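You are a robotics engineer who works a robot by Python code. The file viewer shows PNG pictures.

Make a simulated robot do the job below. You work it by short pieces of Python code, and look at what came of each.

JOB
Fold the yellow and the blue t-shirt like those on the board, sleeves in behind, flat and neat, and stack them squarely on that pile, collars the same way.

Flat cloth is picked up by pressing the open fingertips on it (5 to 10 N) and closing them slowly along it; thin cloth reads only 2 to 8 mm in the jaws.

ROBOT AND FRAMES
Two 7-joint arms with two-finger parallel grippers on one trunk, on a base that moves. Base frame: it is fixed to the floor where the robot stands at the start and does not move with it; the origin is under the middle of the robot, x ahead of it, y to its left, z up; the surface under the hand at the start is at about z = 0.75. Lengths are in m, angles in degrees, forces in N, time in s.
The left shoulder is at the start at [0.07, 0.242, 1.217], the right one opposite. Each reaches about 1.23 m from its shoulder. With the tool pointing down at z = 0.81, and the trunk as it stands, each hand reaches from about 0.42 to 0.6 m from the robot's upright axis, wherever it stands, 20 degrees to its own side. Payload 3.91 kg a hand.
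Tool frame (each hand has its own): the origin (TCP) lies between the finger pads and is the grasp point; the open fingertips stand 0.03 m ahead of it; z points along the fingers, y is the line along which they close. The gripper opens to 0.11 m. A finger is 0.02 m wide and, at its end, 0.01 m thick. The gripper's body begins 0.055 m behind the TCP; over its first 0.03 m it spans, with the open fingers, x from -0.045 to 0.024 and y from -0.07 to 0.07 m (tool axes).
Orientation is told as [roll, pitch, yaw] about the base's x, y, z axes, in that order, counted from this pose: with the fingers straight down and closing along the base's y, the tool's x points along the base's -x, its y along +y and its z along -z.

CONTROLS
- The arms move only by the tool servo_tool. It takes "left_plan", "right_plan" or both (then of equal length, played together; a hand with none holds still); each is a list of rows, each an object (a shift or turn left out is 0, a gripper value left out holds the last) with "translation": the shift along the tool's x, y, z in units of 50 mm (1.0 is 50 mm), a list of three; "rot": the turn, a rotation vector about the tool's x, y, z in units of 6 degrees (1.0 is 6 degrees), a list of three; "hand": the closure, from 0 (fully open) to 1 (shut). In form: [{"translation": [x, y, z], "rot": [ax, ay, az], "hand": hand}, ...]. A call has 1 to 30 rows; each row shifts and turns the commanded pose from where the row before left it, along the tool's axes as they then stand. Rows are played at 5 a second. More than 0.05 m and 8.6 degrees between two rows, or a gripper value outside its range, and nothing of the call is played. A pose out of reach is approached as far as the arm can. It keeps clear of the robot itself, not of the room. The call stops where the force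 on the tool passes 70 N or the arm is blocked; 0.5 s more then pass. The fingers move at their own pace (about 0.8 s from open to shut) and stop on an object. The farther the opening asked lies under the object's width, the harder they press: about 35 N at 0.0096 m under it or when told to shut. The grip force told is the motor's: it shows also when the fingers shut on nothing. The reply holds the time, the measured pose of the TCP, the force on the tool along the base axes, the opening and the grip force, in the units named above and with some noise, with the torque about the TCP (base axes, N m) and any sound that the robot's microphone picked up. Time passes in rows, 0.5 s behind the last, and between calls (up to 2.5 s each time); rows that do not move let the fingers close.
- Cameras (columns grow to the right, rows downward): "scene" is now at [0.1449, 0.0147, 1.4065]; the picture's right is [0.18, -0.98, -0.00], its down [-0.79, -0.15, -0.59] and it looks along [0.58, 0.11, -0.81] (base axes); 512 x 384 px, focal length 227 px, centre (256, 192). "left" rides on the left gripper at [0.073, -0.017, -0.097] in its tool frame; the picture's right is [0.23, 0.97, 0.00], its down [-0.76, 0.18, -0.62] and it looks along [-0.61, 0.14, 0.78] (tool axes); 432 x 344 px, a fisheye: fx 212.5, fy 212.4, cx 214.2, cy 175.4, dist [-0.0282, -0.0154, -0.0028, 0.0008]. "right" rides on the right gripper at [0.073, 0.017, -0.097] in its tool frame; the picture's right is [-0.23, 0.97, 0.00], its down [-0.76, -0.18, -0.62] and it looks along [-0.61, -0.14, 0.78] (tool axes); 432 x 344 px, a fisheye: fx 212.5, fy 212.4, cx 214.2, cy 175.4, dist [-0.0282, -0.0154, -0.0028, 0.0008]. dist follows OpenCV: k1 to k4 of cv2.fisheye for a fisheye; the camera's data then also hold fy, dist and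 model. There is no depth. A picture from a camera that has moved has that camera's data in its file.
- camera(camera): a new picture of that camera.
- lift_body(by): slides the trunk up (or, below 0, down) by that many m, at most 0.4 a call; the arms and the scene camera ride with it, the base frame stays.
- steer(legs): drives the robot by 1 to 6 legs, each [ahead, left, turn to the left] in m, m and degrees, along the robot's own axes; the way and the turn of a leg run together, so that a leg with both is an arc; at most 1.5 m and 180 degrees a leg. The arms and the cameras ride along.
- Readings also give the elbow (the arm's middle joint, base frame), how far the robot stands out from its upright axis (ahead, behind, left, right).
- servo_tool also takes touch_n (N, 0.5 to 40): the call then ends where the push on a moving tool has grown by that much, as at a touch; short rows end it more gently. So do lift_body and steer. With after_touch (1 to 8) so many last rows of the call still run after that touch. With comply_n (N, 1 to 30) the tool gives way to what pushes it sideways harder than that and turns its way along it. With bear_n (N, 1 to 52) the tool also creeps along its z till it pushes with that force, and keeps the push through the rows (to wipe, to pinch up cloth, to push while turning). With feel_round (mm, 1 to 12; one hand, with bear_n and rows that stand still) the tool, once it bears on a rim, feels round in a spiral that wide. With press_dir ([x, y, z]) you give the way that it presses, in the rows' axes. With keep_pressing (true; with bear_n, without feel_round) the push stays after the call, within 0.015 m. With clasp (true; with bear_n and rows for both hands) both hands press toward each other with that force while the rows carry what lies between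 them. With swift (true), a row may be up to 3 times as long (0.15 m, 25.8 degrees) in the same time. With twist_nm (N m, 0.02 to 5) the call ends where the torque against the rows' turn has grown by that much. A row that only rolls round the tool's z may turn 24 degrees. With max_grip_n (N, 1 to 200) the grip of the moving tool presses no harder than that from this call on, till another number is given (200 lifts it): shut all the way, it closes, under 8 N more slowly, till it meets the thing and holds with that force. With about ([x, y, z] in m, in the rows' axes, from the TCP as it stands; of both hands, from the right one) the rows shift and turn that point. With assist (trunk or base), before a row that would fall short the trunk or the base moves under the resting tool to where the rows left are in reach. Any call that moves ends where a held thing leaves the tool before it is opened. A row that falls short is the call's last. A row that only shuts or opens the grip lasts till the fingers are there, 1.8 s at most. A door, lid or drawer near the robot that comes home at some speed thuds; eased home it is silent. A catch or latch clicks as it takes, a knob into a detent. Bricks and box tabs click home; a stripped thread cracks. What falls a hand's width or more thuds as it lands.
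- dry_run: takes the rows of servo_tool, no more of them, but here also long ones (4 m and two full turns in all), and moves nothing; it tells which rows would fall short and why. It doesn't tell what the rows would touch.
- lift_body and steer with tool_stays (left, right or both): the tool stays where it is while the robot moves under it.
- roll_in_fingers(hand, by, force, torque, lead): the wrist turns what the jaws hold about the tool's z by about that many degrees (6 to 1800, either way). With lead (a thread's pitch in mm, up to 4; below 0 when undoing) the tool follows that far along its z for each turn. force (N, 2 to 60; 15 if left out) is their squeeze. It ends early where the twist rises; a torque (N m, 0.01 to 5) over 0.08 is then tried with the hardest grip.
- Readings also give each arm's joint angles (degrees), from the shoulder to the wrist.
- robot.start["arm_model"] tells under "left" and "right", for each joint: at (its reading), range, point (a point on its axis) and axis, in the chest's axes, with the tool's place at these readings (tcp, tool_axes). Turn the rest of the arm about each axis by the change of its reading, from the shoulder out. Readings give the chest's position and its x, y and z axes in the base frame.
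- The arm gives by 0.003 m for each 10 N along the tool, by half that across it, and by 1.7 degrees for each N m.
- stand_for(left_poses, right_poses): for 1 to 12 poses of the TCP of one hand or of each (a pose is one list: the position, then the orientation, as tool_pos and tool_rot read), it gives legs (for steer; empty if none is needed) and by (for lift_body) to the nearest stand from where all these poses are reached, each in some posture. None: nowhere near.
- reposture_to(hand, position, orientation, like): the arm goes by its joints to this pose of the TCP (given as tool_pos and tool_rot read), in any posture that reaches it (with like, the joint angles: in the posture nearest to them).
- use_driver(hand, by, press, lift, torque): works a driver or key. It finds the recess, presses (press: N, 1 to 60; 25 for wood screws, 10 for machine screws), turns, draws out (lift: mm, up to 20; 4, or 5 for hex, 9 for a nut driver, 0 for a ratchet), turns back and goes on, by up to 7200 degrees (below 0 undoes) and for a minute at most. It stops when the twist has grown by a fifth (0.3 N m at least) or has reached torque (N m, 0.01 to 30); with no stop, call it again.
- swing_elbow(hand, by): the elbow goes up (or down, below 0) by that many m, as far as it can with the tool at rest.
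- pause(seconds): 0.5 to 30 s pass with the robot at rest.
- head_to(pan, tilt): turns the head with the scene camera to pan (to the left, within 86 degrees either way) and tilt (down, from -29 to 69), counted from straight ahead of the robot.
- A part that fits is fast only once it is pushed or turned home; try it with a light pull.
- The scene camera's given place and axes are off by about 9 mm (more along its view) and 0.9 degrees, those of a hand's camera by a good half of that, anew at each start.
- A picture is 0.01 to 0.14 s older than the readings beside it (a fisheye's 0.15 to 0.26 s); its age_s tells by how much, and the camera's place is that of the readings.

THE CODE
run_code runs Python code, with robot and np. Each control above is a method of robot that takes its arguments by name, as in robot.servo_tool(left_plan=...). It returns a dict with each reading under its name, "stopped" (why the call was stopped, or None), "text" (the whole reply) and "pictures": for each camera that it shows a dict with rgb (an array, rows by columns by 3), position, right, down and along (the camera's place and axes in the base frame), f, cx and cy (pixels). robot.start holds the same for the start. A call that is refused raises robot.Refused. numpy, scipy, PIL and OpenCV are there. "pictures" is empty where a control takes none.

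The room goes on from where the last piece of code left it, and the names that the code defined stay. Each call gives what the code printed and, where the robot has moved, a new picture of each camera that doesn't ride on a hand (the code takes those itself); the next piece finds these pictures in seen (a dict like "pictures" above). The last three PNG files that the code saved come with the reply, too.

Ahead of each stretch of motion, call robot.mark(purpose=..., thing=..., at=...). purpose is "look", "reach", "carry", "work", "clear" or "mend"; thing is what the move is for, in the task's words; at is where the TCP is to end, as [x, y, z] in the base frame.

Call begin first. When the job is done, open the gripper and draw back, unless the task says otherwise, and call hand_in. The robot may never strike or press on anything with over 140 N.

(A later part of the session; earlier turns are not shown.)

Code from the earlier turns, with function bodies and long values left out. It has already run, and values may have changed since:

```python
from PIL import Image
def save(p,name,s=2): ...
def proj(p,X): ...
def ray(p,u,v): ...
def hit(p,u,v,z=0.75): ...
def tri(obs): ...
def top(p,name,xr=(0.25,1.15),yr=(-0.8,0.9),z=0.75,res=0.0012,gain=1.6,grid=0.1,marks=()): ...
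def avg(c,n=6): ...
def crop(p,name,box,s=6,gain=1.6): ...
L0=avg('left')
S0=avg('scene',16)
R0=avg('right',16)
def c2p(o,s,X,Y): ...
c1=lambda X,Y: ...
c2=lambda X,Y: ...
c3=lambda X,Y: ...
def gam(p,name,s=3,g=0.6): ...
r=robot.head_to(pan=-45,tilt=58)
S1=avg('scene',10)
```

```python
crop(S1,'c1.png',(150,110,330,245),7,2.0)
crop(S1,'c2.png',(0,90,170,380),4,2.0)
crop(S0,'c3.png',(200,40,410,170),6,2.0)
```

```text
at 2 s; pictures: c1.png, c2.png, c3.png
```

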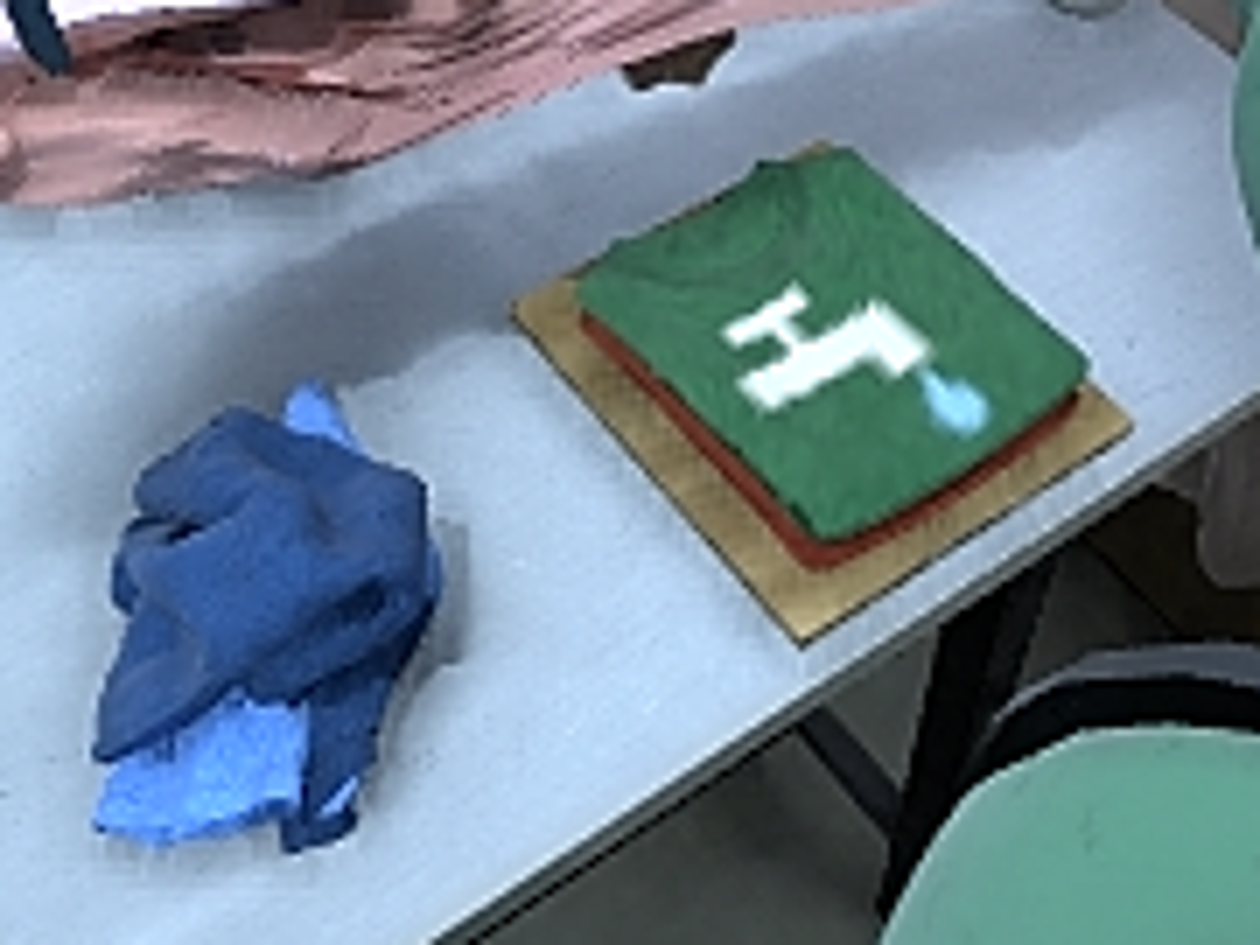

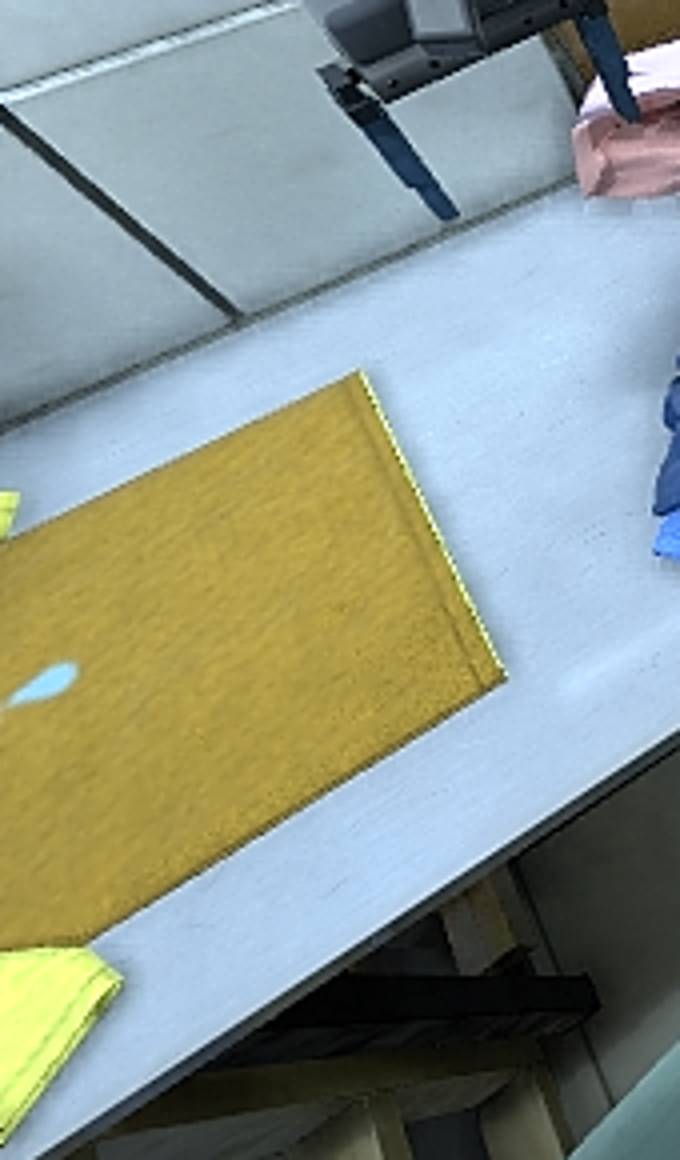

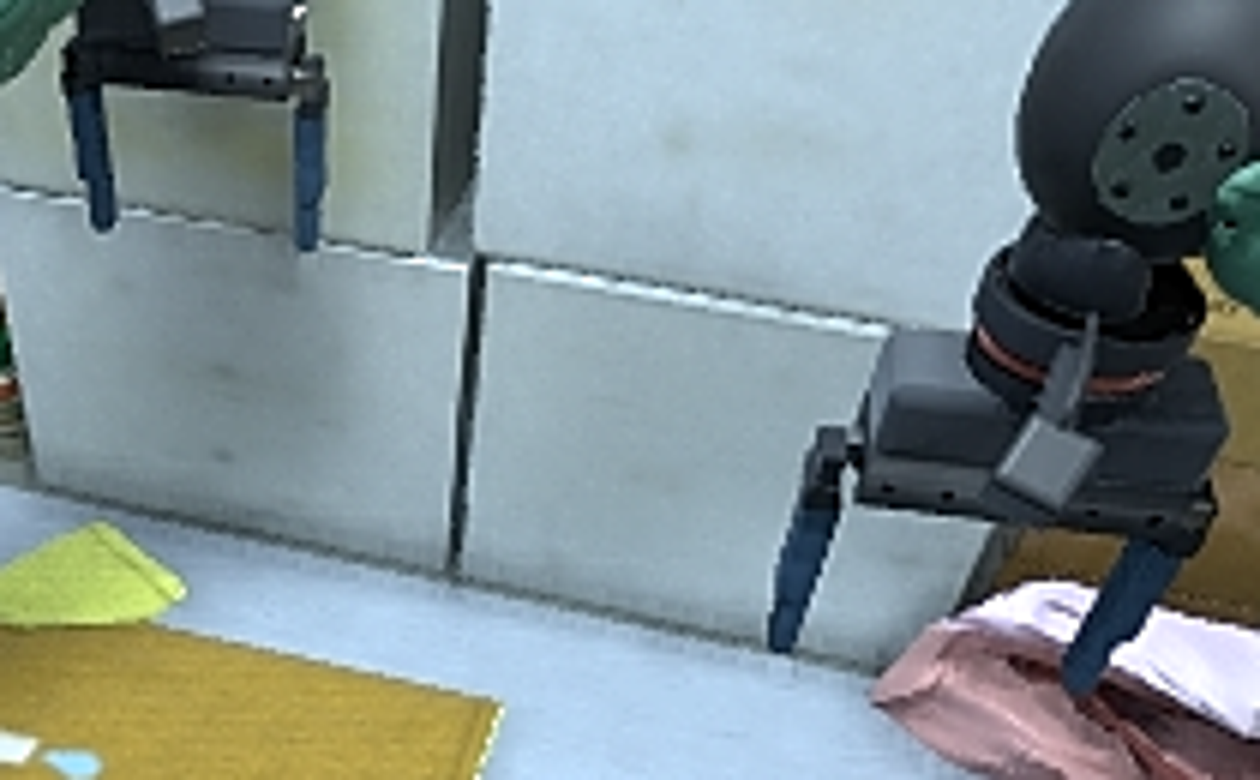

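```python
from scipy.spatial.transform import Rotation as Rot
from scipy.optimize import least_squares
def corr(p,c):
    q=dict(p); M=np.stack([p['right'],p['down'],p['along']],1).astype(float)
    q['position']=np.asarray(p['position'])+M@c[:3]
    M2=M@Rot.from_rotvec(c[3:]).as_matrix()
    q['right'],q['down'],q['along']=M2.T; return q
A=lambda X,Y:('S0',*c2p((140,115),8,X,Y)); B=lambda X,Y:('S0',*c2p((385,205),8,X,Y)); C=lambda X,Y:('S0',*c2p((200,40),6,X,Y))
D=lambda X,Y:('S1',*c2p((150,110),7,X,Y)); E=lambda X,Y:('S1',*c2p((0,90),4,X,Y))
Lc=lambda X,Y:('L0',*c2p((100,0),4,X,Y)); Rc=lambda X,Y:('R0',*c2p((300,0),6,X,Y)); Rd=lambda X,Y:('R0',*c2p((10,0),5,X,Y))
# name, dz above table or None, obs
pts=[('slFarTop',.003,[A(612,95),Lc(678,462),Rc(562,1028)]),
('slFarBot',.003,[A(732,190),Lc(542,287),Rc(485,947),E(20,492)]),
('hemFar',.003,[A(1153,337),Lc(52,90),E(363,370)]),
('hemNear',.003,[A(960,890),Rc(87,8),E(508,678)]),
('colFar',.003,[A(258,297),Lc(1015,222)]),
('colNear',.003,[A(138,445),Lc(1070,75)]),
('tabFL',0,[A(388,25),Lc(888,600),Rc(690,1038)]),
('shFar',.003,[A(415,202),Lc(893,315),Rc(686,837)]),
('drop',.004,[A(588,421),Rc(578,595),E(57,678)]),
('tap',.004,[A(463,368),Lc(840,50),Rc(660,638)]),
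('pitFar',.003,[A(680,230),Lc(605,230),Rc(523,882)]),
('pitNear',.003,[A(372,722),E(86,945)]),
('slNearBot',.003,[A(366,800),E(124,984)]),
('slNearTop',.003,[A(92,858)]),('shNear',.003,[A(114,592)]),
('bFL',.006,[B(118,115),Rd(466,495),D(513,305)]),
('bFR',.006,[B(712,268),Rd(158,606),D(824,141)]),
('bNL',.006,[B(140,745),D(803,640)]),('bNR',.006,[B(890,990),D(1133,425)]),
('handleL',None,[B(372,372),Rd(243,325),D(728,338)]),('handleR',None,[B(522,412),Rd(178,375),D(803,293)]),
('gcolL',None,[B(305,155),Rd(325,520),D(617,242)]),('gcolR',None,[B(600,228),Rd(178,578),D(760,162)]),
('gTL',None,[B(218,172),Rd(368,460),D(577,283)]),('gTR',None,[B(752,312),Rd(110,560),D(848,150)]),
]
known=[([0.6246,-0.085,1.0084],[C(780,648),E(451,215)]),([0.6246,-0.205,1.0084],[C(1078,692),E(632,118)]),
([0.9081,0.3025,1.0103],[C(104,229)]),([0.9081,0.1825,1.0103],[C(307,248)])]
PP={'S0':S0,'S1':S1,'L0':L0,'R0':R0}; ci={'S0':0,'S1':0,'L0':1,'R0':2}
x0=[0]*18+[0.745]
for n,dz,o in pts: x0+=list(hit(PP[o[0][0]],o[0][1],o[0][2],0.75))
def resid(x):
    cs=x[:18].reshape(3,6); zt=x[18]; X=x[19:].reshape(-1,3); Q={k:corr(PP[k],cs[ci[k]]) for k in PP}; out=[]
    for (n,dz,o),Xi in zip(pts,X):
        for k,u,v in o: out+=list((proj(Q[k],Xi)-[u,v])/0.5)
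        if dz is not None: out.append((Xi[2]-zt-dz)/0.0015)
    for Xi,o in known:
        for k,u,v in o: out+=list((proj(Q[k],Xi)-[u,v])/0.7)
    for i,s in enumerate([1,.6,.6]):
        out+=list(cs[i,:3]/(np.array([.004,.004,.007])*s))+list(cs[i,3:]/(np.radians(.55)*s))
    return np.array(out)
sol=least_squares(resid,np.array(x0),loss='soft_l1')
CS=sol.x[:18].reshape(3,6); print((CS[:,:3]*1000).round(1),np.degrees(CS[:,3:]).round(2),'zt',sol.x[18],'rms',np.sqrt(np.mean(sol.fun**2)))
LM={n:X for (n,_,_),X in zip(pts,sol.x[19:].reshape(-1,3))}
for n in LM: print(n,LM[n].round(4))
```

```text
[[ 2.4 -5.8  3.1]
 [-2.3 -0.9  1.7]
 [ 2.4  6.5 -2.3]] [[ 0.59 -0.36 -0.69]
 [ 0.06 -0.09 -0.04]
 [-0.16  0.2  -0.46]] zt 0.7549231381867242 rms 0.6348992513924576
slFarTop [0.9594 0.3615 0.7582]
slFarBot [0.8935 0.2744 0.7586]
hemFar [0.8274 0.0345 0.7576]
hemNear [0.499  0.0713 0.7571]
colFar [0.7681 0.4929 0.7571]
colNear [0.6587 0.5047 0.7569]
tabFL [1.0016 0.5159 0.7553]
shFar [0.8495 0.4406 0.7579]
drop [0.7142 0.2966 0.7594]
tap [0.7328 0.3708 0.7604]
pitFar [0.8597 0.294  0.7572]
pitNear [0.5266 0.3323 0.7578]
slNearBot [0.4892 0.3218 0.7579]
slNearTop [0.4427 0.4208 0.7579]
shNear [0.5714 0.4753 0.7579]
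bFL [ 0.6092 -0.3706  0.7616]
bFR [ 0.5842 -0.5827  0.7611]
bNL [ 0.3616 -0.3378  0.7608]
bNR [ 0.3333 -0.5498  0.761 ]
handleL [ 0.4927 -0.4174  0.8003]
handleR [ 0.4912 -0.4693  0.7936]
gcolL [ 0.5882 -0.4243  0.7874]
gcolR [ 0.5751 -0.5214  0.7915]
gTL [ 0.5734 -0.388   0.7911]
gTR [ 0.5458 -0.5591  0.7969]
at 2 s; pictures: none, as the robot has not moved
```

```python
CAM={'scene':0,'left':1,'right':2}
def shot(c,n=6): return corr(avg(c,n),CS[CAM[c]])
S0c,S1c,R0c,L0c=corr(S0,CS[0]),corr(S1,CS[0]),corr(R0,CS[2]),corr(L0,CS[1])
a=top(S1c,None,(0.3,0.65),(-0.65,-0.28),0.793,0.0006,grid=0.05); b=top(S0c,None,(0.3,0.65),(-0.65,-0.28),0.793,0.0006,grid=0.05)
Image.fromarray(np.hstack([a,b])).save('c1.png')
top(S0c,'c2.png',(-0.1,1.2),(-0.9,0.9),0.0,0.0015,gain=2.5)
for n,(u,v) in {'wallfloor':(420/3,1015/3),'wallfloor2':(432/3,990/3),'line':(560/3,985/3),'line2':(615/3,860/3),'legL':(635/3,848/3),'legR':(1095/3,1020/3),'stoolfoot':(525/3,992/3),'bedfoot':(1370/3,1140/3)}.items(): print(n,hit(S0c,u,v,0).round(3))
print('table',hit(S0c,331/3,628/3,.755),hit(S0c,1535/3,1020/3,.755),hit(S1c,1010/3,483/3,.755))
print(robot.dry_run(left_plan=[{'translation':[5.5,4.6,4.5],'rot':[0,0,-14]}])['text'])
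```

```text
wallfloor [0.13  0.627 0.   ]
wallfloor2 [ 0.168  0.625 -0.   ]
line [0.221 0.405 0.   ]
line2 [0.442 0.379 0.   ]
legL [0.472 0.348 0.   ]
legR [ 0.355 -0.524  0.   ]
stoolfoot [0.198 0.462 0.   ]
bedfoot [ 0.275 -0.94   0.   ]
table [0.46130554 0.58096556 0.755     ] [ 0.31584659 -0.58268354  0.755     ] [ 0.29777701 -0.65406123  0.755     ]
every row is in reach
at 2 s; pictures: scene, c1.png, c2.png
```

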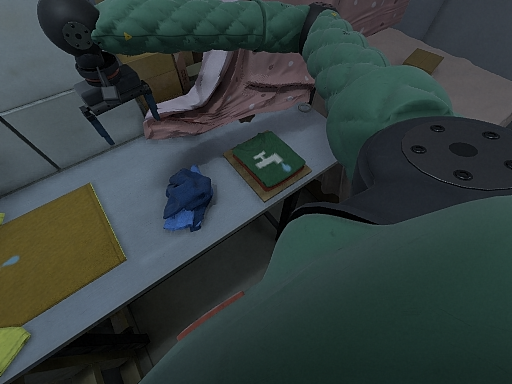

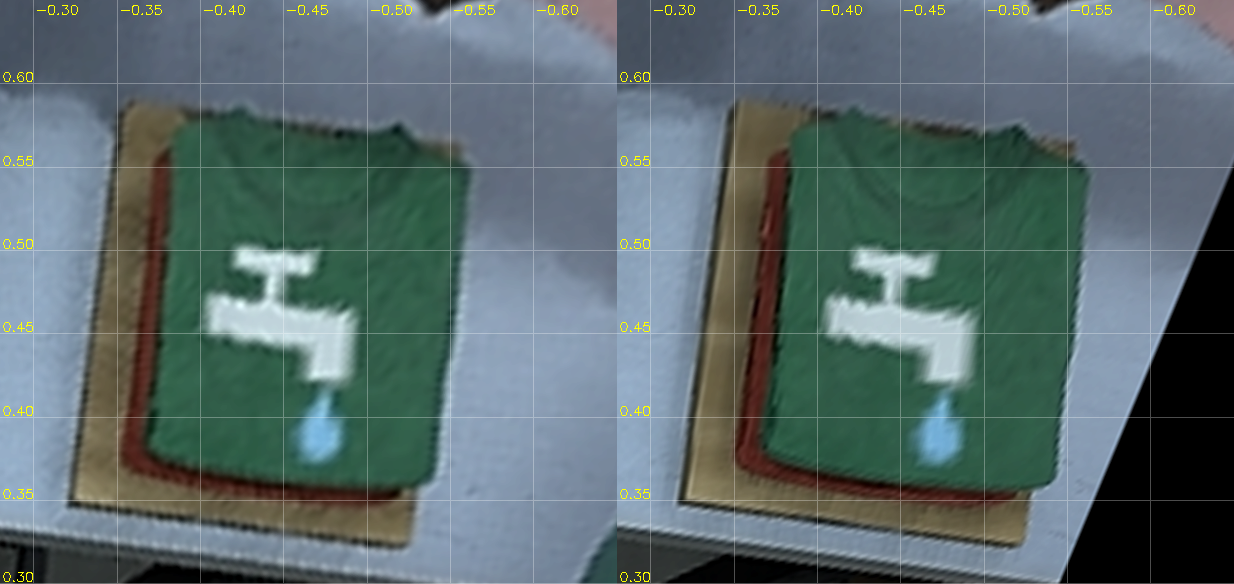

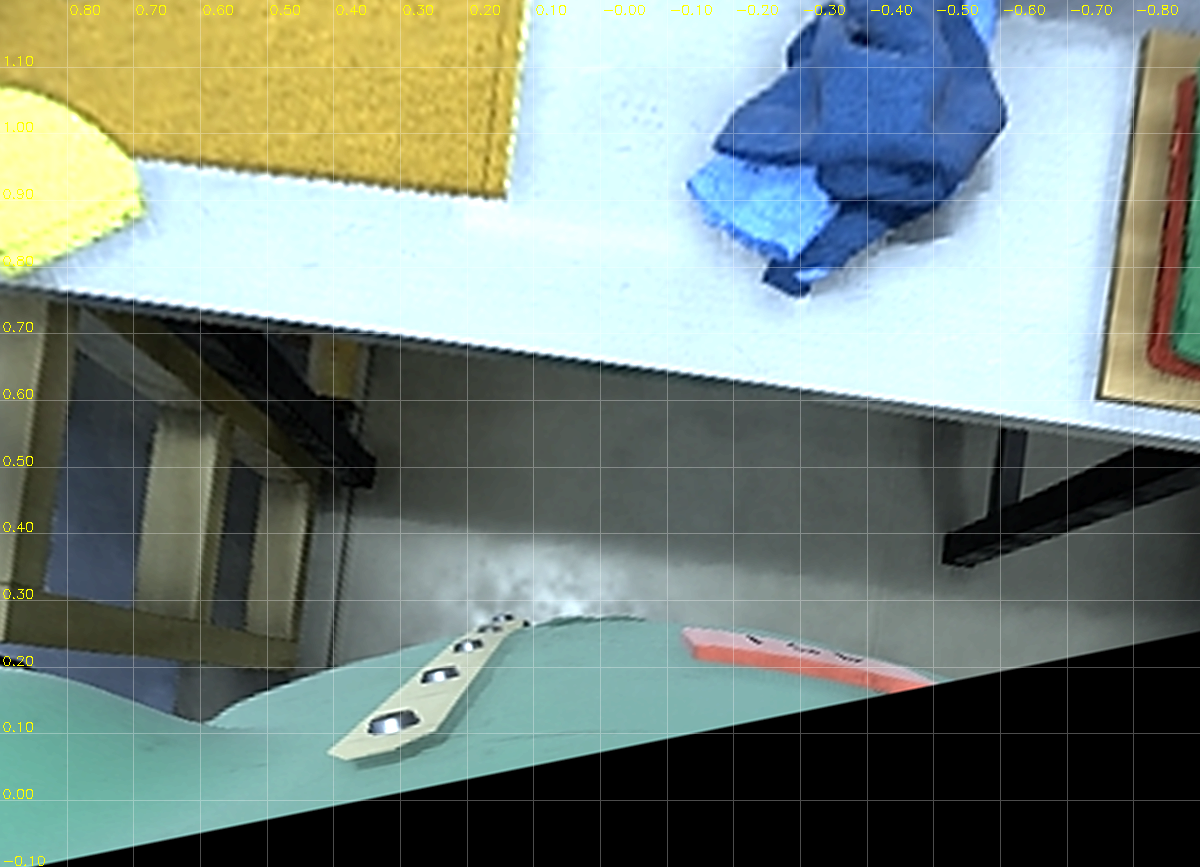

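```python
TH=np.radians(-7.0); RT=Rot.from_euler('z',TH).as_matrix(); ZT=0.755
def W(u,v,z): return RT@np.array([u,v,z],float)
def T(p): return RT.T@np.asarray(p,float)
R0t=np.diag([-1.,1,-1])
def rpy2R(a): return Rot.from_euler('xyz',a,degrees=True).as_matrix()@R0t
def R2rpy(R): return Rot.from_matrix(R@R0t).as_euler('xyz',degrees=True)
def ori(yaw,lu=0,lv=0):
    # yaw in the table frame; the wrist leans toward +u by lu and toward +v by lv degrees
    return RT@Rot.from_rotvec(np.radians([-lv,lu,0])).as_matrix()@Rot.from_euler('z',yaw,degrees=True).as_matrix()@R0t
AM=robot.start['arm_model']
def fk(side,q):
    m=AM[side]; R=np.eye(3); t=np.zeros(3); pts=[]; axs=[]
    for i in range(7):
        a=np.array(m['axis'][i]); a=a/np.linalg.norm(a); p=np.array(m['point'][i])
        pts.append(R@p+t); axs.append(R@a)
        Ri=Rot.from_rotvec(a*np.radians(q[i]-m['at'][i])).as_matrix()
        t=R@(p-Ri@p)+t; R=R@Ri
    return R@np.array(m['tcp'])+t,R@np.array(m['tool_axes']).T,np.array(pts),np.array(axs)
def ik_track(side,q,chest,poses,iters=8):
    cp,cR=chest; q=np.array(q,float); out=[]; rg=np.array(AM[side]['range'])
    for p,R in poses:
        pc=cR.T@(p-cp); Rc_=cR.T@R
        for _ in range(iters):
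            x,Rx,pts,axs=fk(side,q); e=np.r_[pc-x,0.3*Rot.from_matrix(Rc_@Rx.T).as_rotvec()]
            if np.linalg.norm(e)<2e-4: break
            J=np.vstack([np.cross(axs,x-pts).T,0.3*axs.T]); w=np.ones(7)
            for k in range(2):
                dq=np.degrees(w*((J*w).T@np.linalg.solve((J*w)@(J*w).T+1e-4*np.eye(6),e)))
                w=np.where((q+dq<rg[:,0]-1)|(q+dq>rg[:,1]+1),0,w)
            q=np.clip(q+dq*min(1,15/np.abs(dq).max()),rg[:,0]-1,rg[:,1]+1)
        out.append((q.copy(),cp+cR@pts[3],np.linalg.norm(e)))
    return out
def chest_at(u,v,h,z=1.2163):
    R=RT@Rot.from_euler('z',h,degrees=True).as_matrix(); return W(u,v,z)+R@[0.0127,0,0],R@Rot.from_euler('y',0.6,degrees=True).as_matrix()
def interp(a,b,n):
    rv=Rot.from_matrix(a[1].T@b[1]).as_rotvec()
    return [(a[0]+(b[0]-a[0])*s,a[1]@Rot.from_rotvec(rv*s).as_matrix()) for s in np.linspace(0,1,n+1)[1:]]
def tip(u,v,h,R): return (W(u,v,ZT+h)-0.03*R[:,2],R)
seq={'left':[tip(.738,.52,.08,ori(-90,0,-12)),tip(.738,.52,0,ori(-90,0,-12)),tip(.68,.50,.36,ori(-90,0,-12)),tip(.46,.46,.36,ori(0,0,-25)),tip(.46,.12,0.01,ori(0,0,-40)),tip(.535,.43,0,ori(0)),tip(.535,.16,0.01,ori(0,0,-40))],
'right':[tip(.738,.157,.08,ori(-90)),tip(.738,.157,0,ori(-90)),tip(.68,.137,.36,ori(-90)),tip(.823,.46,.36,ori(0,0,-25)),tip(.823,.12,0.01,ori(0,0,-40)),tip(.823,.35,0,ori(0)),tip(.823,.24,0.01,ori(0,0,-40))]}
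for st in [(0.05,-0.22,30,1.2163),(0.06,-0.2,35,1.15),(0.06,-0.2,25,1.15)]:
    ch=chest_at(*st); print(st)
    for s in seq:
        q=robot.start[s+'_joint angles']; x,R,_,_=fk(s,q); cur=(ch[0]+ch[1]@x,ch[1]@R)
        for g in seq[s]:
            o=ik_track(s,q,ch,interp(cur,g,10)); q,el,e=o[-1]; cur=g
            print(' ',s,q.round(0),T(el).round(2),round(e,3))
```

```text
(0.05, -0.22, 30, 1.2163)
  left [ 68.  33. -70.  71.  58. -92. -86.] [0.24 0.48 1.05] 0.0
  left [ 64.  32. -71.  67.  56. -86. -86.] [0.24 0.46 1.02] 0.0
  left [  81.   39.  -64.   84.   68. -112.  -82.] [0.21 0.52 1.17] 0.0
  left [  80.   60.  -66.  119.   69. -116.   20.] [0.02 0.57 1.18] 0.0
  left [  74.   25. -110.  124.   51. -116.   74.] [0.31 0.44 1.06] 0.0
  left [ 77.  54. -99. 101.  78. -72.  19.] [0.08 0.55 1.13] 0.0
  left [  78.   25. -110.  116.   52. -110.   66.] [0.32 0.44 1.09] 0.0
  right [  66.   26.  -74.   94. -112.   96.    3.] [ 0.73 -0.34  1.02] 0.0
  right [  62.   25.  -77.   90. -115.   91.    2.] [ 0.72 -0.34  0.99] 0.0
  right [ 80.  25. -64. 103. -95. 113.  15.] [ 0.76 -0.32  1.14] 0.0
  right [  86.    1.  -67.   52. -103.   81. -102.] [ 0.69 -0.1   1.19] 0.0
  right [  51.   41.  -66.   96. -109.   50. -104.] [ 0.7  -0.5   0.96] 0.0
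  right [  70.    2.  -80.   48. -111.   84. -105.] [ 0.67 -0.12  1.04] 0.0
  right [  55.   29.  -68.   84. -112.   51. -103.] [ 0.7  -0.39  0.95] 0.0
(0.06, -0.2, 35, 1.15)
  left [ 72.  28. -71.  73.  60. -97. -85.] [0.24 0.49 1.01] 0.0
  left [ 69.  27. -72.  70.  58. -91. -85.] [0.24 0.48 0.98] 0.0
  left [  86.   32.  -64.   82.   70. -116.  -82.] [0.22 0.52 1.14] 0.0
  left [  93.   54.  -75.  117.   76. -116.   22.] [0.03 0.58 1.18] 0.0
  left [  82.   18. -111.  127.   61. -116.   77.] [0.33 0.44 1.06] 0.0
  left [  83.   49. -100.  104.   82.  -76.   21.] [0.07 0.57 1.1 ] 0.0
  left [  85.   18. -111.  118.   60. -110.   68.] [0.33 0.45 1.09] 0.0
  right [  69.   35.  -72.  102. -106.   98.    8.] [ 0.77 -0.34  0.99] 0.0
  right [  65.   35.  -75.  100. -110.   93.    7.] [ 0.76 -0.34  0.96] 0.0
  right [ 84.  32. -62. 107. -87. 115.  19.] [ 0.79 -0.3   1.12] 0.0
  right [  88.   10.  -65.   61. -101.   86.  -96.] [ 0.73 -0.1   1.15] 0.0
  right [  51.   51.  -63.  105. -108.   52.  -99.] [ 0.73 -0.51  0.93] 0.0
  right [  72.   14.  -77.   63. -110.   89.  -97.] [ 0.73 -0.14  0.99] 0.0
  right [  56.   38.  -64.   95. -112.   55.  -97.] [ 0.74 -0.39  0.91] 0.0
(0.06, -0.2, 25, 1.15)
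  left [ 68.  42. -66.  81.  61. -98. -82.] [0.24 0.52 1.01] 0.0
  left [ 64.  41. -67.  79.  58. -93. -82.] [0.24 0.51 0.98] 0.0
  left [  86.   46.  -64.   89.   74. -116.  -79.] [0.23 0.55 1.14] 0.0
  left [  96.   67.  -77.  123.   79. -116.   24.] [0.03 0.59 1.18] 0.0
  left [  82.   27. -112.  132.   63. -116.   83.] [0.37 0.45 1.07] 0.0
  left [  86.   62. -105.  109.   82.  -74.   24.] [0.08 0.59 1.12] 0.0
  left [  86.   28. -113.  123.   62. -110.   74.] [0.37 0.46 1.1 ] 0.0
  right [  70.   22.  -74.   95. -108.   99.    4.] [ 0.74 -0.34  0.99] 0.0
  right [  66.   22.  -77.   93. -112.   94.    3.] [ 0.73 -0.34  0.95] 0.0
  right [ 85.  20. -63. 101. -90. 115.  15.] [ 0.76 -0.31  1.12] 0.0
  right [  90.   -5.  -65.   49. -101.   84. -103.] [ 0.68 -0.09  1.17] 0.0
  right [  55.   37.  -65.   99. -108.   56. -103.] [ 0.69 -0.5   0.9 ] 0.0
  right [  73.   -1.  -79.   52. -110.   88. -103.] [ 0.68 -0.13  1.  ] 0.0
  right [  58.   25.  -67.   88. -111.   57. -102.] [ 0.71 -0.39  0.9 ] 0.0
at 2 s; pictures: none, as the robot has not moved
```

```python
crop(S1,'c1.png',(130,0,420,150),5,2.0)
crop(R0,'c2.png',(0,120,220,320),5,2.2)
crop(S0,'c3.png',(330,90,512,250),6,2.0)
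```

```text
at 2 s; pictures: c1.png, c2.png, c3.png
```

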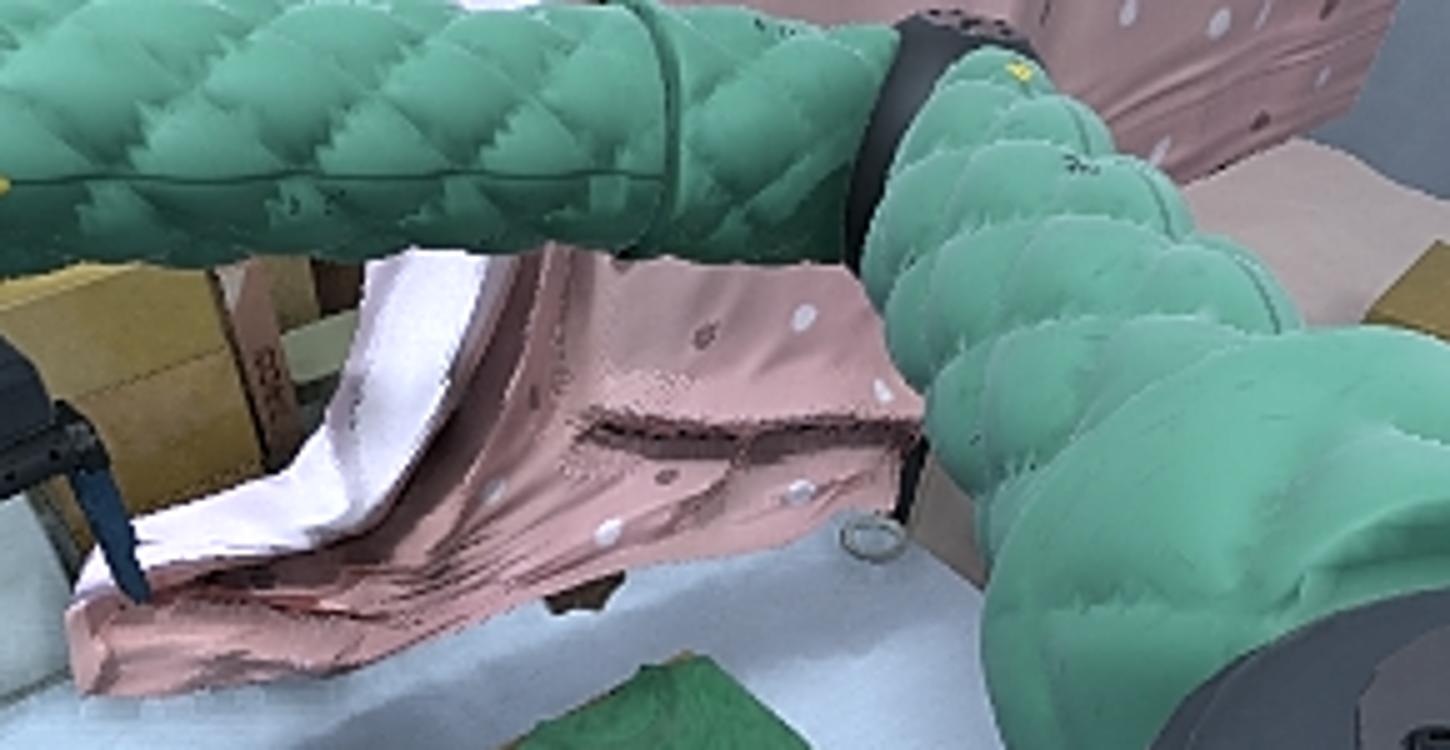

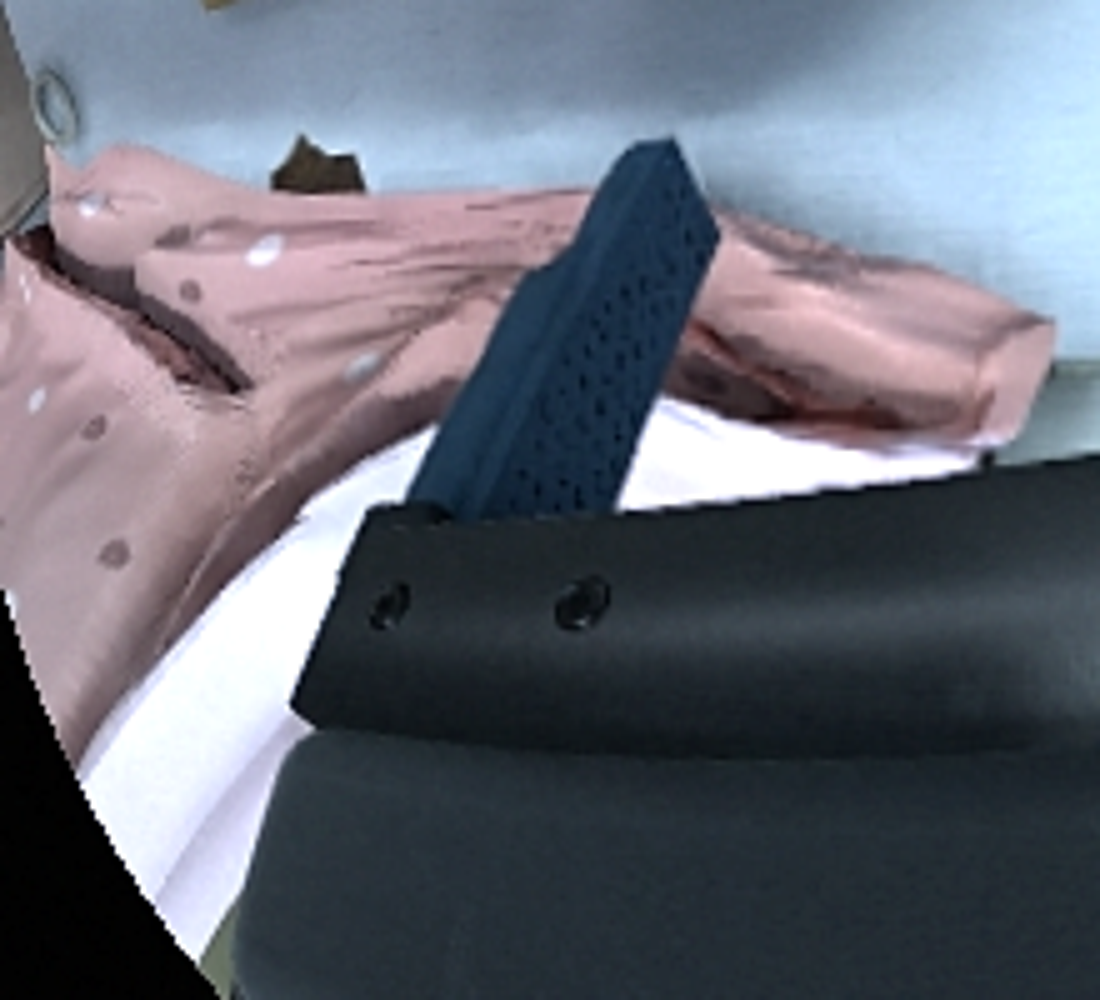

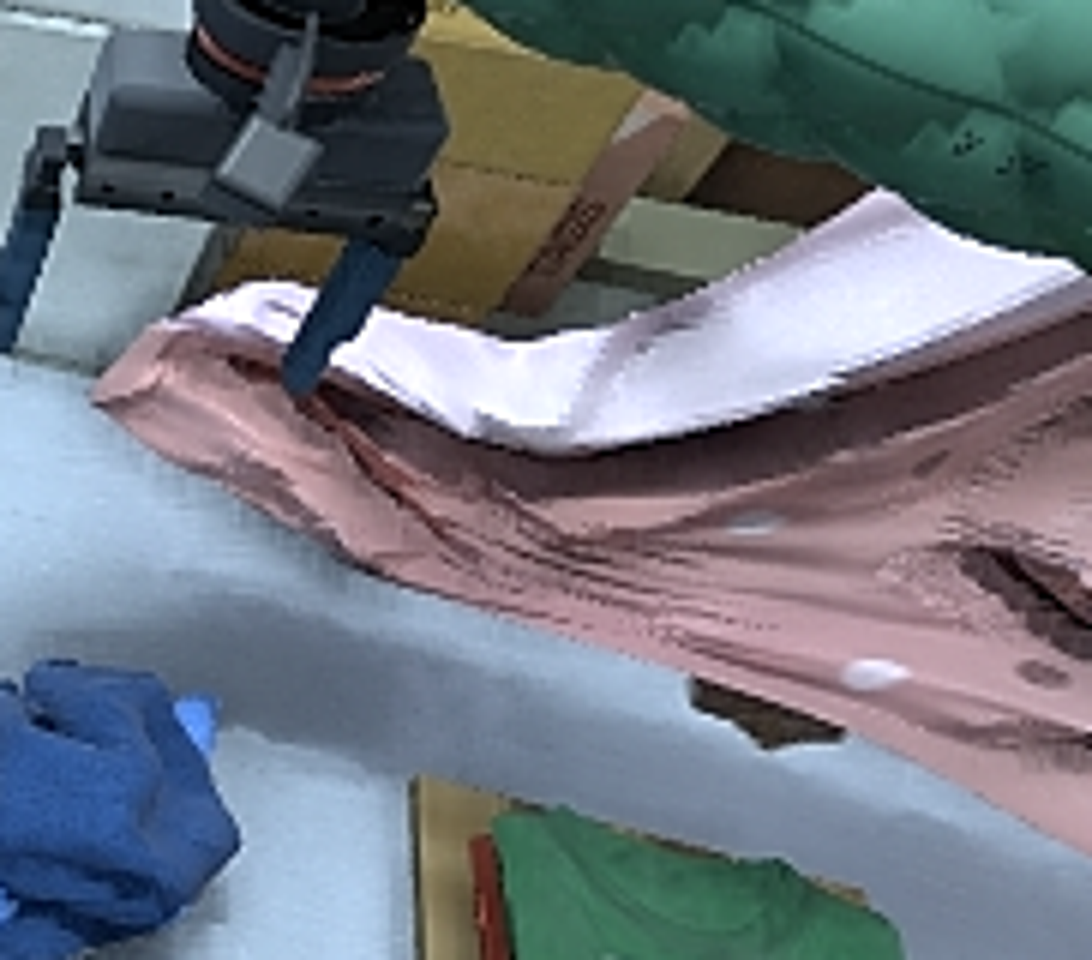

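```python
a=lambda X,Y:(S1c,*c2p((130,0),5,X,Y)); b=lambda X,Y:(R0c,*c2p((0,120),5,X,Y)); c=lambda X,Y:(S0c,*c2p((330,90),6,X,Y))
for o in [[a(608,532),b(264,250),c(873,674)],[a(494,492),b(360,367),c(752,526)],[a(666,477),b(190,291),c(1043,673)],[a(705,335),b(93,428)],[a(804,317),b(36,400)],[a(622,265),b(114,553)],[a(797,492),b(92,205)],[a(534,397),b(246,470),c(930,463)],[a(80,692),b(1053,322),c(93,402)],[a(872,537),b(55,107)]]:
    X,e=tri(o); print(T(X).round(3),e)
for st in [(0.07,-0.29,35,1.2163),(0.05,-0.28,28,1.2163)]:
    ch=chest_at(*st); print(st)
    for s in seq:
        q=robot.start[s+'_joint angles']; x,R,_,_=fk(s,q); cur=(ch[0]+ch[1]@x,ch[1]@R); print('start',T(cur[0]).round(2),T(ch[0]+ch[1]@fk(s,q)[2][3]).round(2))
        for g in seq[s]:
            o=ik_track(s,q,ch,interp(cur,g,10)); q,el,e=o[-1]; cur=g
            print(' ',s,q.round(0),T(el).round(2),round(e,3))
```

```text
[ 0.79  -0.529  0.779] [array([ 0.1, -0.1]), array([ 0.1, -0.3]), array([-0.1, -0.2])]
[ 0.843 -0.453  0.819] [array([ 0. , -0.1]), array([ 0.2, -0.5]), array([ 0.3, -0.3])]
[ 0.797 -0.597  0.799] [array([ 0.2, -0.2]), array([-0.,  0.]), array([-0.5,  0. ])]
[ 0.817 -0.647  0.894] [array([0. , 0.1]), array([-0. ,  0.1])]
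[ 0.807 -0.748  0.881] [array([0., 0.]), array([-0.,  0.])]
[ 0.839 -0.579  0.961] [array([-0.1, -0.5]), array([ 0. , -0.6])]
[ 0.734 -0.693  0.779] [array([ 0. , -0.1]), array([ 0. , -0.1])]
[ 0.836 -0.491  0.892] [array([-0.5, -0.8]), array([ 0.5, -2.4]), array([ 1.4, -0.7])]
[ 0.888 -0.099  0.767] [array([0.6, 0.3]), array([ 0.7, -0.2]), array([ 0.2, -0.5])]
[ 0.669 -0.727  0.756] [array([-0. ,  0.3]), array([-0.1,  0.3])]
(0.07, -0.29, 35, 1.2163)
start [0.67 0.42 1.05] [0.21 0.41 1.04]
  left [ 70.  28. -71.  62.  58. -89. -94.] [0.24 0.4  1.06] 0.0
  left [ 67.  26. -72.  57.  57. -83. -95.] [0.25 0.39 1.03] 0.0
  left [  83.   35.  -65.   76.   66. -109.  -91.] [0.2  0.44 1.18] 0.0
  left [  74.   56.  -59.  113.   62. -116.    9.] [0.   0.49 1.15] 0.0
  left [  70.   30. -106.  124.   43. -116.   62.] [0.22 0.41 1.04] 0.0
  left [ 73.  50. -91.  93.  78. -76.  10.] [0.05 0.48 1.1 ] 0.0
  left [  74.   28. -105.  115.   44. -110.   56.] [0.24 0.4  1.07] 0.0
start [ 0.66 -0.06  1.05] [ 0.8  -0.53  1.14]
  right [  66.   25.  -74.   91. -112.   95.    7.] [ 0.76 -0.34  1.02] 0.0
  right [  62.   24.  -76.   87. -115.   90.    5.] [ 0.75 -0.34  0.99] 0.0
  right [ 80.  24. -64. 100. -96. 113.  18.] [ 0.79 -0.31  1.14] 0.0
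  right [  87.   -1.  -67.   44. -103.   79. -102.] [ 0.68 -0.1   1.21] 0.0
  right [  52.   41.  -68.   95. -113.   49.  -98.] [ 0.74 -0.51  0.96] 0.0
  right [  71.   -1.  -79.   40. -110.   83. -105.] [ 0.66 -0.12  1.05] 0.0
  right [  57.   28.  -69.   83. -114.   50.  -98.] [ 0.74 -0.39  0.96] 0.0
(0.05, -0.28, 28, 1.2163)
start [0.73 0.36 1.05] [0.27 0.4  1.04]
  left [ 68.  36. -68.  66.  59. -90. -92.] [0.24 0.43 1.06] 0.0
  left [ 65.  34. -70.  62.  57. -84. -92.] [0.24 0.41 1.03] 0.0
  left [  81.   43.  -63.   80.   67. -110.  -89.] [0.21 0.47 1.17] 0.0
  left [  74.   64.  -59.  115.   65. -115.   12.] [0.   0.51 1.16] 0.0
  left [  70.   35. -106.  126.   45. -116.   66.] [0.25 0.42 1.05] 0.0
  left [ 73.  58. -93.  96.  79. -74.  12.] [0.06 0.5  1.12] 0.0
  left [  74.   34. -105.  117.   46. -110.   59.] [0.27 0.42 1.08] 0.0
start [ 0.66 -0.12  1.05] [ 0.74 -0.6   1.14]
  right [  67.   17.  -75.   85. -112.   95.    2.] [ 0.72 -0.34  1.02] 0.0
  right [  63.   17.  -77.   81. -116.   90.   -0.] [ 0.7  -0.34  0.99] 0.0
  right [ 80.  16. -65.  95. -98. 113.  13.] [ 0.74 -0.32  1.15] 0.0
  right [  90.  -13.  -66.   29. -102.   78. -112.] [ 0.61 -0.08  1.23] 0.0
  right [  54.   32.  -68.   89. -111.   51. -104.] [ 0.69 -0.51  0.95] 0.0
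  right [  73.  -15.  -80.   21. -110.   80. -116.] [ 0.58 -0.08  1.07] 0.0
  right [  58.   20.  -70.   76. -111.   51. -105.] [ 0.69 -0.38  0.95] 0.0
at 2 s; pictures: none, as the robot has not moved
```

```python
from scipy.interpolate import PchipInterpolator
from scipy.spatial.transform import Slerp
last=r
def upd(x):
    global last
    last=x; return x
def pose(s): return np.array(last[s+'_tool_pos'],float),rpy2R(last[s+'_tool_rot'])
def tipT(s):
    p,R=pose(s); t=T(p+0.03*R[:,2]); t[2]-=ZT; return t
def show(x=None):
    x=x or last
    print('t',x['time_s'],'stopped',x['stopped'],'base',x['robot x, y, heading'],'chest z',x['chest position'][2])
    for s in ('left','right'):
        print(' ',s,'tip',tipT(s).round(4),'rot',x[s+'_tool_rot'],'F',x[s+'_force'],'w',x[s+'_grip_width'],'gf',x[s+'_finger_force'],'elbowT',T(x[s+'_elbow']).round(2),'q',np.round(x[s+'_joint angles']).astype(int).tolist())
    ex=[l for l in x['text'].split('\n') if not any(l.startswith(k) for k in ('time_s','left_','right_','trunk travel','robot x','stands out','chest','head pan'))]
    if ex: print('  >>',ex)
HAND={'left':0.,'right':0.}
def hv(w): return float(np.clip(1-w/0.11,0,1))
def path(wps,v=0.035,w=7.5,ease=2):
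    # wps: side -> list of (pos,R[,hand]); returns side -> list of (pos,R,hand)
    full={}
    for s,l in wps.items():
        cur=[(*pose(s),HAND[s])]
        for g in l: cur.append((np.array(g[0],float),g[1],g[2] if len(g)>2 else cur[-1][2]))
        full[s]=cur
    n=len(next(iter(full.values())))
    vs=np.broadcast_to(v,(n-1,))
    cost=[0]
    for i in range(1,n):
        cost.append(cost[-1]+max(0.3,*[max(np.linalg.norm(f[i][0]-f[i-1][0])/vs[i-1],np.degrees(Rot.from_matrix(f[i-1][1].T@f[i][1]).magnitude())/w) for f in full.values()]))
    cost=np.array(cost); N=int(np.ceil(cost[-1]+ease))
    while True:
        sp=np.minimum(1,np.minimum(np.arange(1,N+1),np.arange(N,0,-1))/(ease+1.)); ts=np.minimum(np.cumsum(sp)/sp.sum()*cost[-1],cost[-1])
        out={}
        for s,f in full.items():
            Pp=PchipInterpolator(cost,np.array([g[0] for g in f]))(ts); Rs=Slerp(cost,Rot.from_matrix([g[1] for g in f]))(ts).as_matrix(); Hh=np.interp(ts,cost,[g[2] for g in f])
            out[s]=list(zip(Pp,Rs,Hh))
        rw={s:rows(s,o) for s,o in out.items()}
        if all(np.linalg.norm(x['translation'])<0.99 and np.linalg.norm(x['rot'])<1.42 for l in rw.values() for x in l): return out
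        N+=1
def rows(s,ps,start=None):
    p,R=start or pose(s); o=[]
    for P_,R_,h in ps:
        o.append({'translation':(R.T@(P_-p)/0.05).tolist(),'rot':(np.degrees(Rot.from_matrix(R.T@R_).as_rotvec())/6).tolist(),'hand':float(h)}); p,R=P_,R_
    return o
def chest_now(): return np.array(last['chest position']),np.array(last['chest axes']).T
def check(ps):
    for s,o in ps.items():
        t=ik_track(s,last[s+'_joint angles'],chest_now(),[(a,b) for a,b,_ in o]); E=np.array([T(x[1]) for x in t])
        print(s,len(o),'rows; elbow min',E.min(0).round(2),'max',E.max(0).round(2),'q',t[-1][0].round(0),'err',round(max(x[2] for x in t),4))
    rw={s+'_plan':rows(s,o) for s,o in ps.items()}
    if len(o)>30: 
        k=int(np.ceil(len(o)/30)); rw={s+'_plan':rows(s,o[::-1][::k][::-1]) for s,o in ps.items()}
    print(robot.dry_run(**rw)['text'])
def play(ps,**kw):
    n=len(next(iter(ps.values()))); k=int(np.ceil(n/30)); m=int(np.ceil(n/k))
    for i in range(0,n,m):
        x=upd(robot.servo_tool(**{s+'_plan':rows(s,o[i:i+m]) for s,o in ps.items()},**kw))
        for s,o in ps.items(): HAND[s]=float(o[i:i+m][-1][2])
        if x['stopped']: break
    return x
robot.mark(purpose='reach',thing='the yellow t-shirt',at=W(0.738,0.52,0.785).tolist())
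upd(robot.steer(legs=[[0.025,-0.267,15.0]])); show()
upd(robot.head_to(pan=18,tilt=44)); show()
```

```text
t 3.8 stopped None base [0.0602, -0.2556, 15.0] chest z 1.2163
  left tip [0.8387 0.3217 0.2548] rot [0.0, 0.0, 15.0] F [0.3, 0.2, 0.3] w 0.1099 gf 0.1 elbowT [0.38 0.41 1.03] q [65, 31, -45, 84, 62, -116, 37]
  right tip [ 0.7216 -0.1445  0.2538] rot [-0.1, 0.1, 15.0] F [0.2, 0.2, -0.1] w 0.1099 gf 0.2 elbowT [ 0.74 -0.64  1.14] q [77, 47, -73, 124, -94, 101, -104]
t 5.5 stopped None base [0.0602, -0.2554, 15.0] chest z 1.2163
  left tip [0.8392 0.3204 0.2548] rot [0.1, 0.0, 15.0] F [0.3, -0.1, 0.3] w 0.1099 gf 0.1 elbowT [0.38 0.41 1.03] q [64, 31, -45, 84, 62, -116, 37]
  right tip [ 0.7226 -0.1463  0.2532] rot [0.1, 0.1, 15.0] F [0.0, 0.0, -0.2] w 0.1099 gf 0.0 elbowT [ 0.74 -0.64  1.14] q [77, 47, -73, 124, -94, 101, -104]
at 6 s; pictures: scene
```

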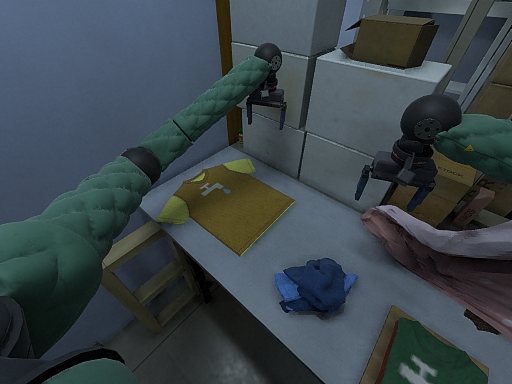

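```python
def topT(p,name,ur=(0.35,0.98),vr=(-0.3,0.66),h=0.003,res=0.0008,gain=1.7,grid=0.05,marks=()):
    q=dict(p)
    for k in ('position','right','down','along'): q[k]=T(p[k])
    return top(q,name,ur,vr,ZT+h,res,gain,grid,marks)
LT={n:T(LM[n]) for n in LM}
print({n:LT[n][:2].round(3).tolist() for n in LT})
S2=shot('scene'); topT(S2,'t1.png',marks=list(LT.values()))
o=hv(0.06)
RL=ori(-90,0,-12); RR=ori(-90)
ps=path({'left':[(*tip(.745,.47,.13,ori(-70,0,-10)),o),(*tip(.737,.525,.04,RL),o)],'right':[(*tip(.738,.11,.13,ori(-70)),o),(*tip(.742,.16,.04,RR),o)]})
check(ps)
robot.mark(purpose='reach',thing='the yellow t-shirt, far fold line at shoulder and hem',at=W(0.737,0.525,0.785).tolist())
play(ps); show()
Lp=shot('left'); Rp=shot('right')
topT(Lp,'t2.png',marks=list(LT.values())); topT(Rp,'t3.png',marks=list(LT.values()))
```

```text
{'slFarTop': [0.908, 0.476], 'slFarBot': [0.853, 0.381], 'hemFar': [0.817, 0.135], 'hemNear': [0.487, 0.132], 'colFar': [0.702, 0.583], 'colNear': [0.592, 0.581], 'tabFL': [0.931, 0.634], 'shFar': [0.79, 0.541], 'drop': [0.673, 0.381], 'tap': [0.682, 0.457], 'pitFar': [0.817, 0.397], 'pitNear': [0.482, 0.394], 'slNearBot': [0.446, 0.379], 'slNearTop': [0.388, 0.472], 'shNear': [0.509, 0.541], 'bFL': [0.65, -0.294], 'bFR': [0.651, -0.507], 'bNL': [0.4, -0.291], 'bNR': [0.398, -0.505], 'handleL': [0.54, -0.354], 'handleR': [0.545, -0.406], 'gcolL': [0.635, -0.349], 'gcolR': [0.634, -0.447], 'gTL': [0.616, -0.315], 'gTR': [0.61, -0.488]}
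left 18 rows; elbow min [0.24 0.4  1.04] max [0.38 0.49 1.05] q [ 60.  48. -65.  79.  59. -89. -85.] err 0.0002
right 18 rows; elbow min [ 0.73 -0.63  1.  ] max [ 0.77 -0.34  1.13] q [  65.   13.  -79.   87. -114.   94.    3.] err 0.0001
every row is in reach
t 10.3 stopped None base [0.0602, -0.2554, 15.0] chest z 1.2163
  left tip [0.7361 0.5249 0.0424] rot [-0.1, 11.9, -97.0] F [0.0, 0.1, 0.4] w 0.0601 gf 0.0 elbowT [0.23 0.51 1.09] q [69, 51, -78, 82, 65, -85, -81]
  right tip [0.741  0.1603 0.0409] rot [0.2, -0.1, -96.9] F [0.2, 0.3, -0.1] w 0.0601 gf 0.0 elbowT [ 0.73 -0.35  1.  ] q [66, 14, -79, 89, -114, 94, 4]
  >> ["left joints allow a turn about the tool's z of: [90.0, -320.0]", "right joints allow a turn about the tool's z of: [180.0, -180.0]"]
at 10 s; pictures: scene, t1.png, t2.png, t3.png
```

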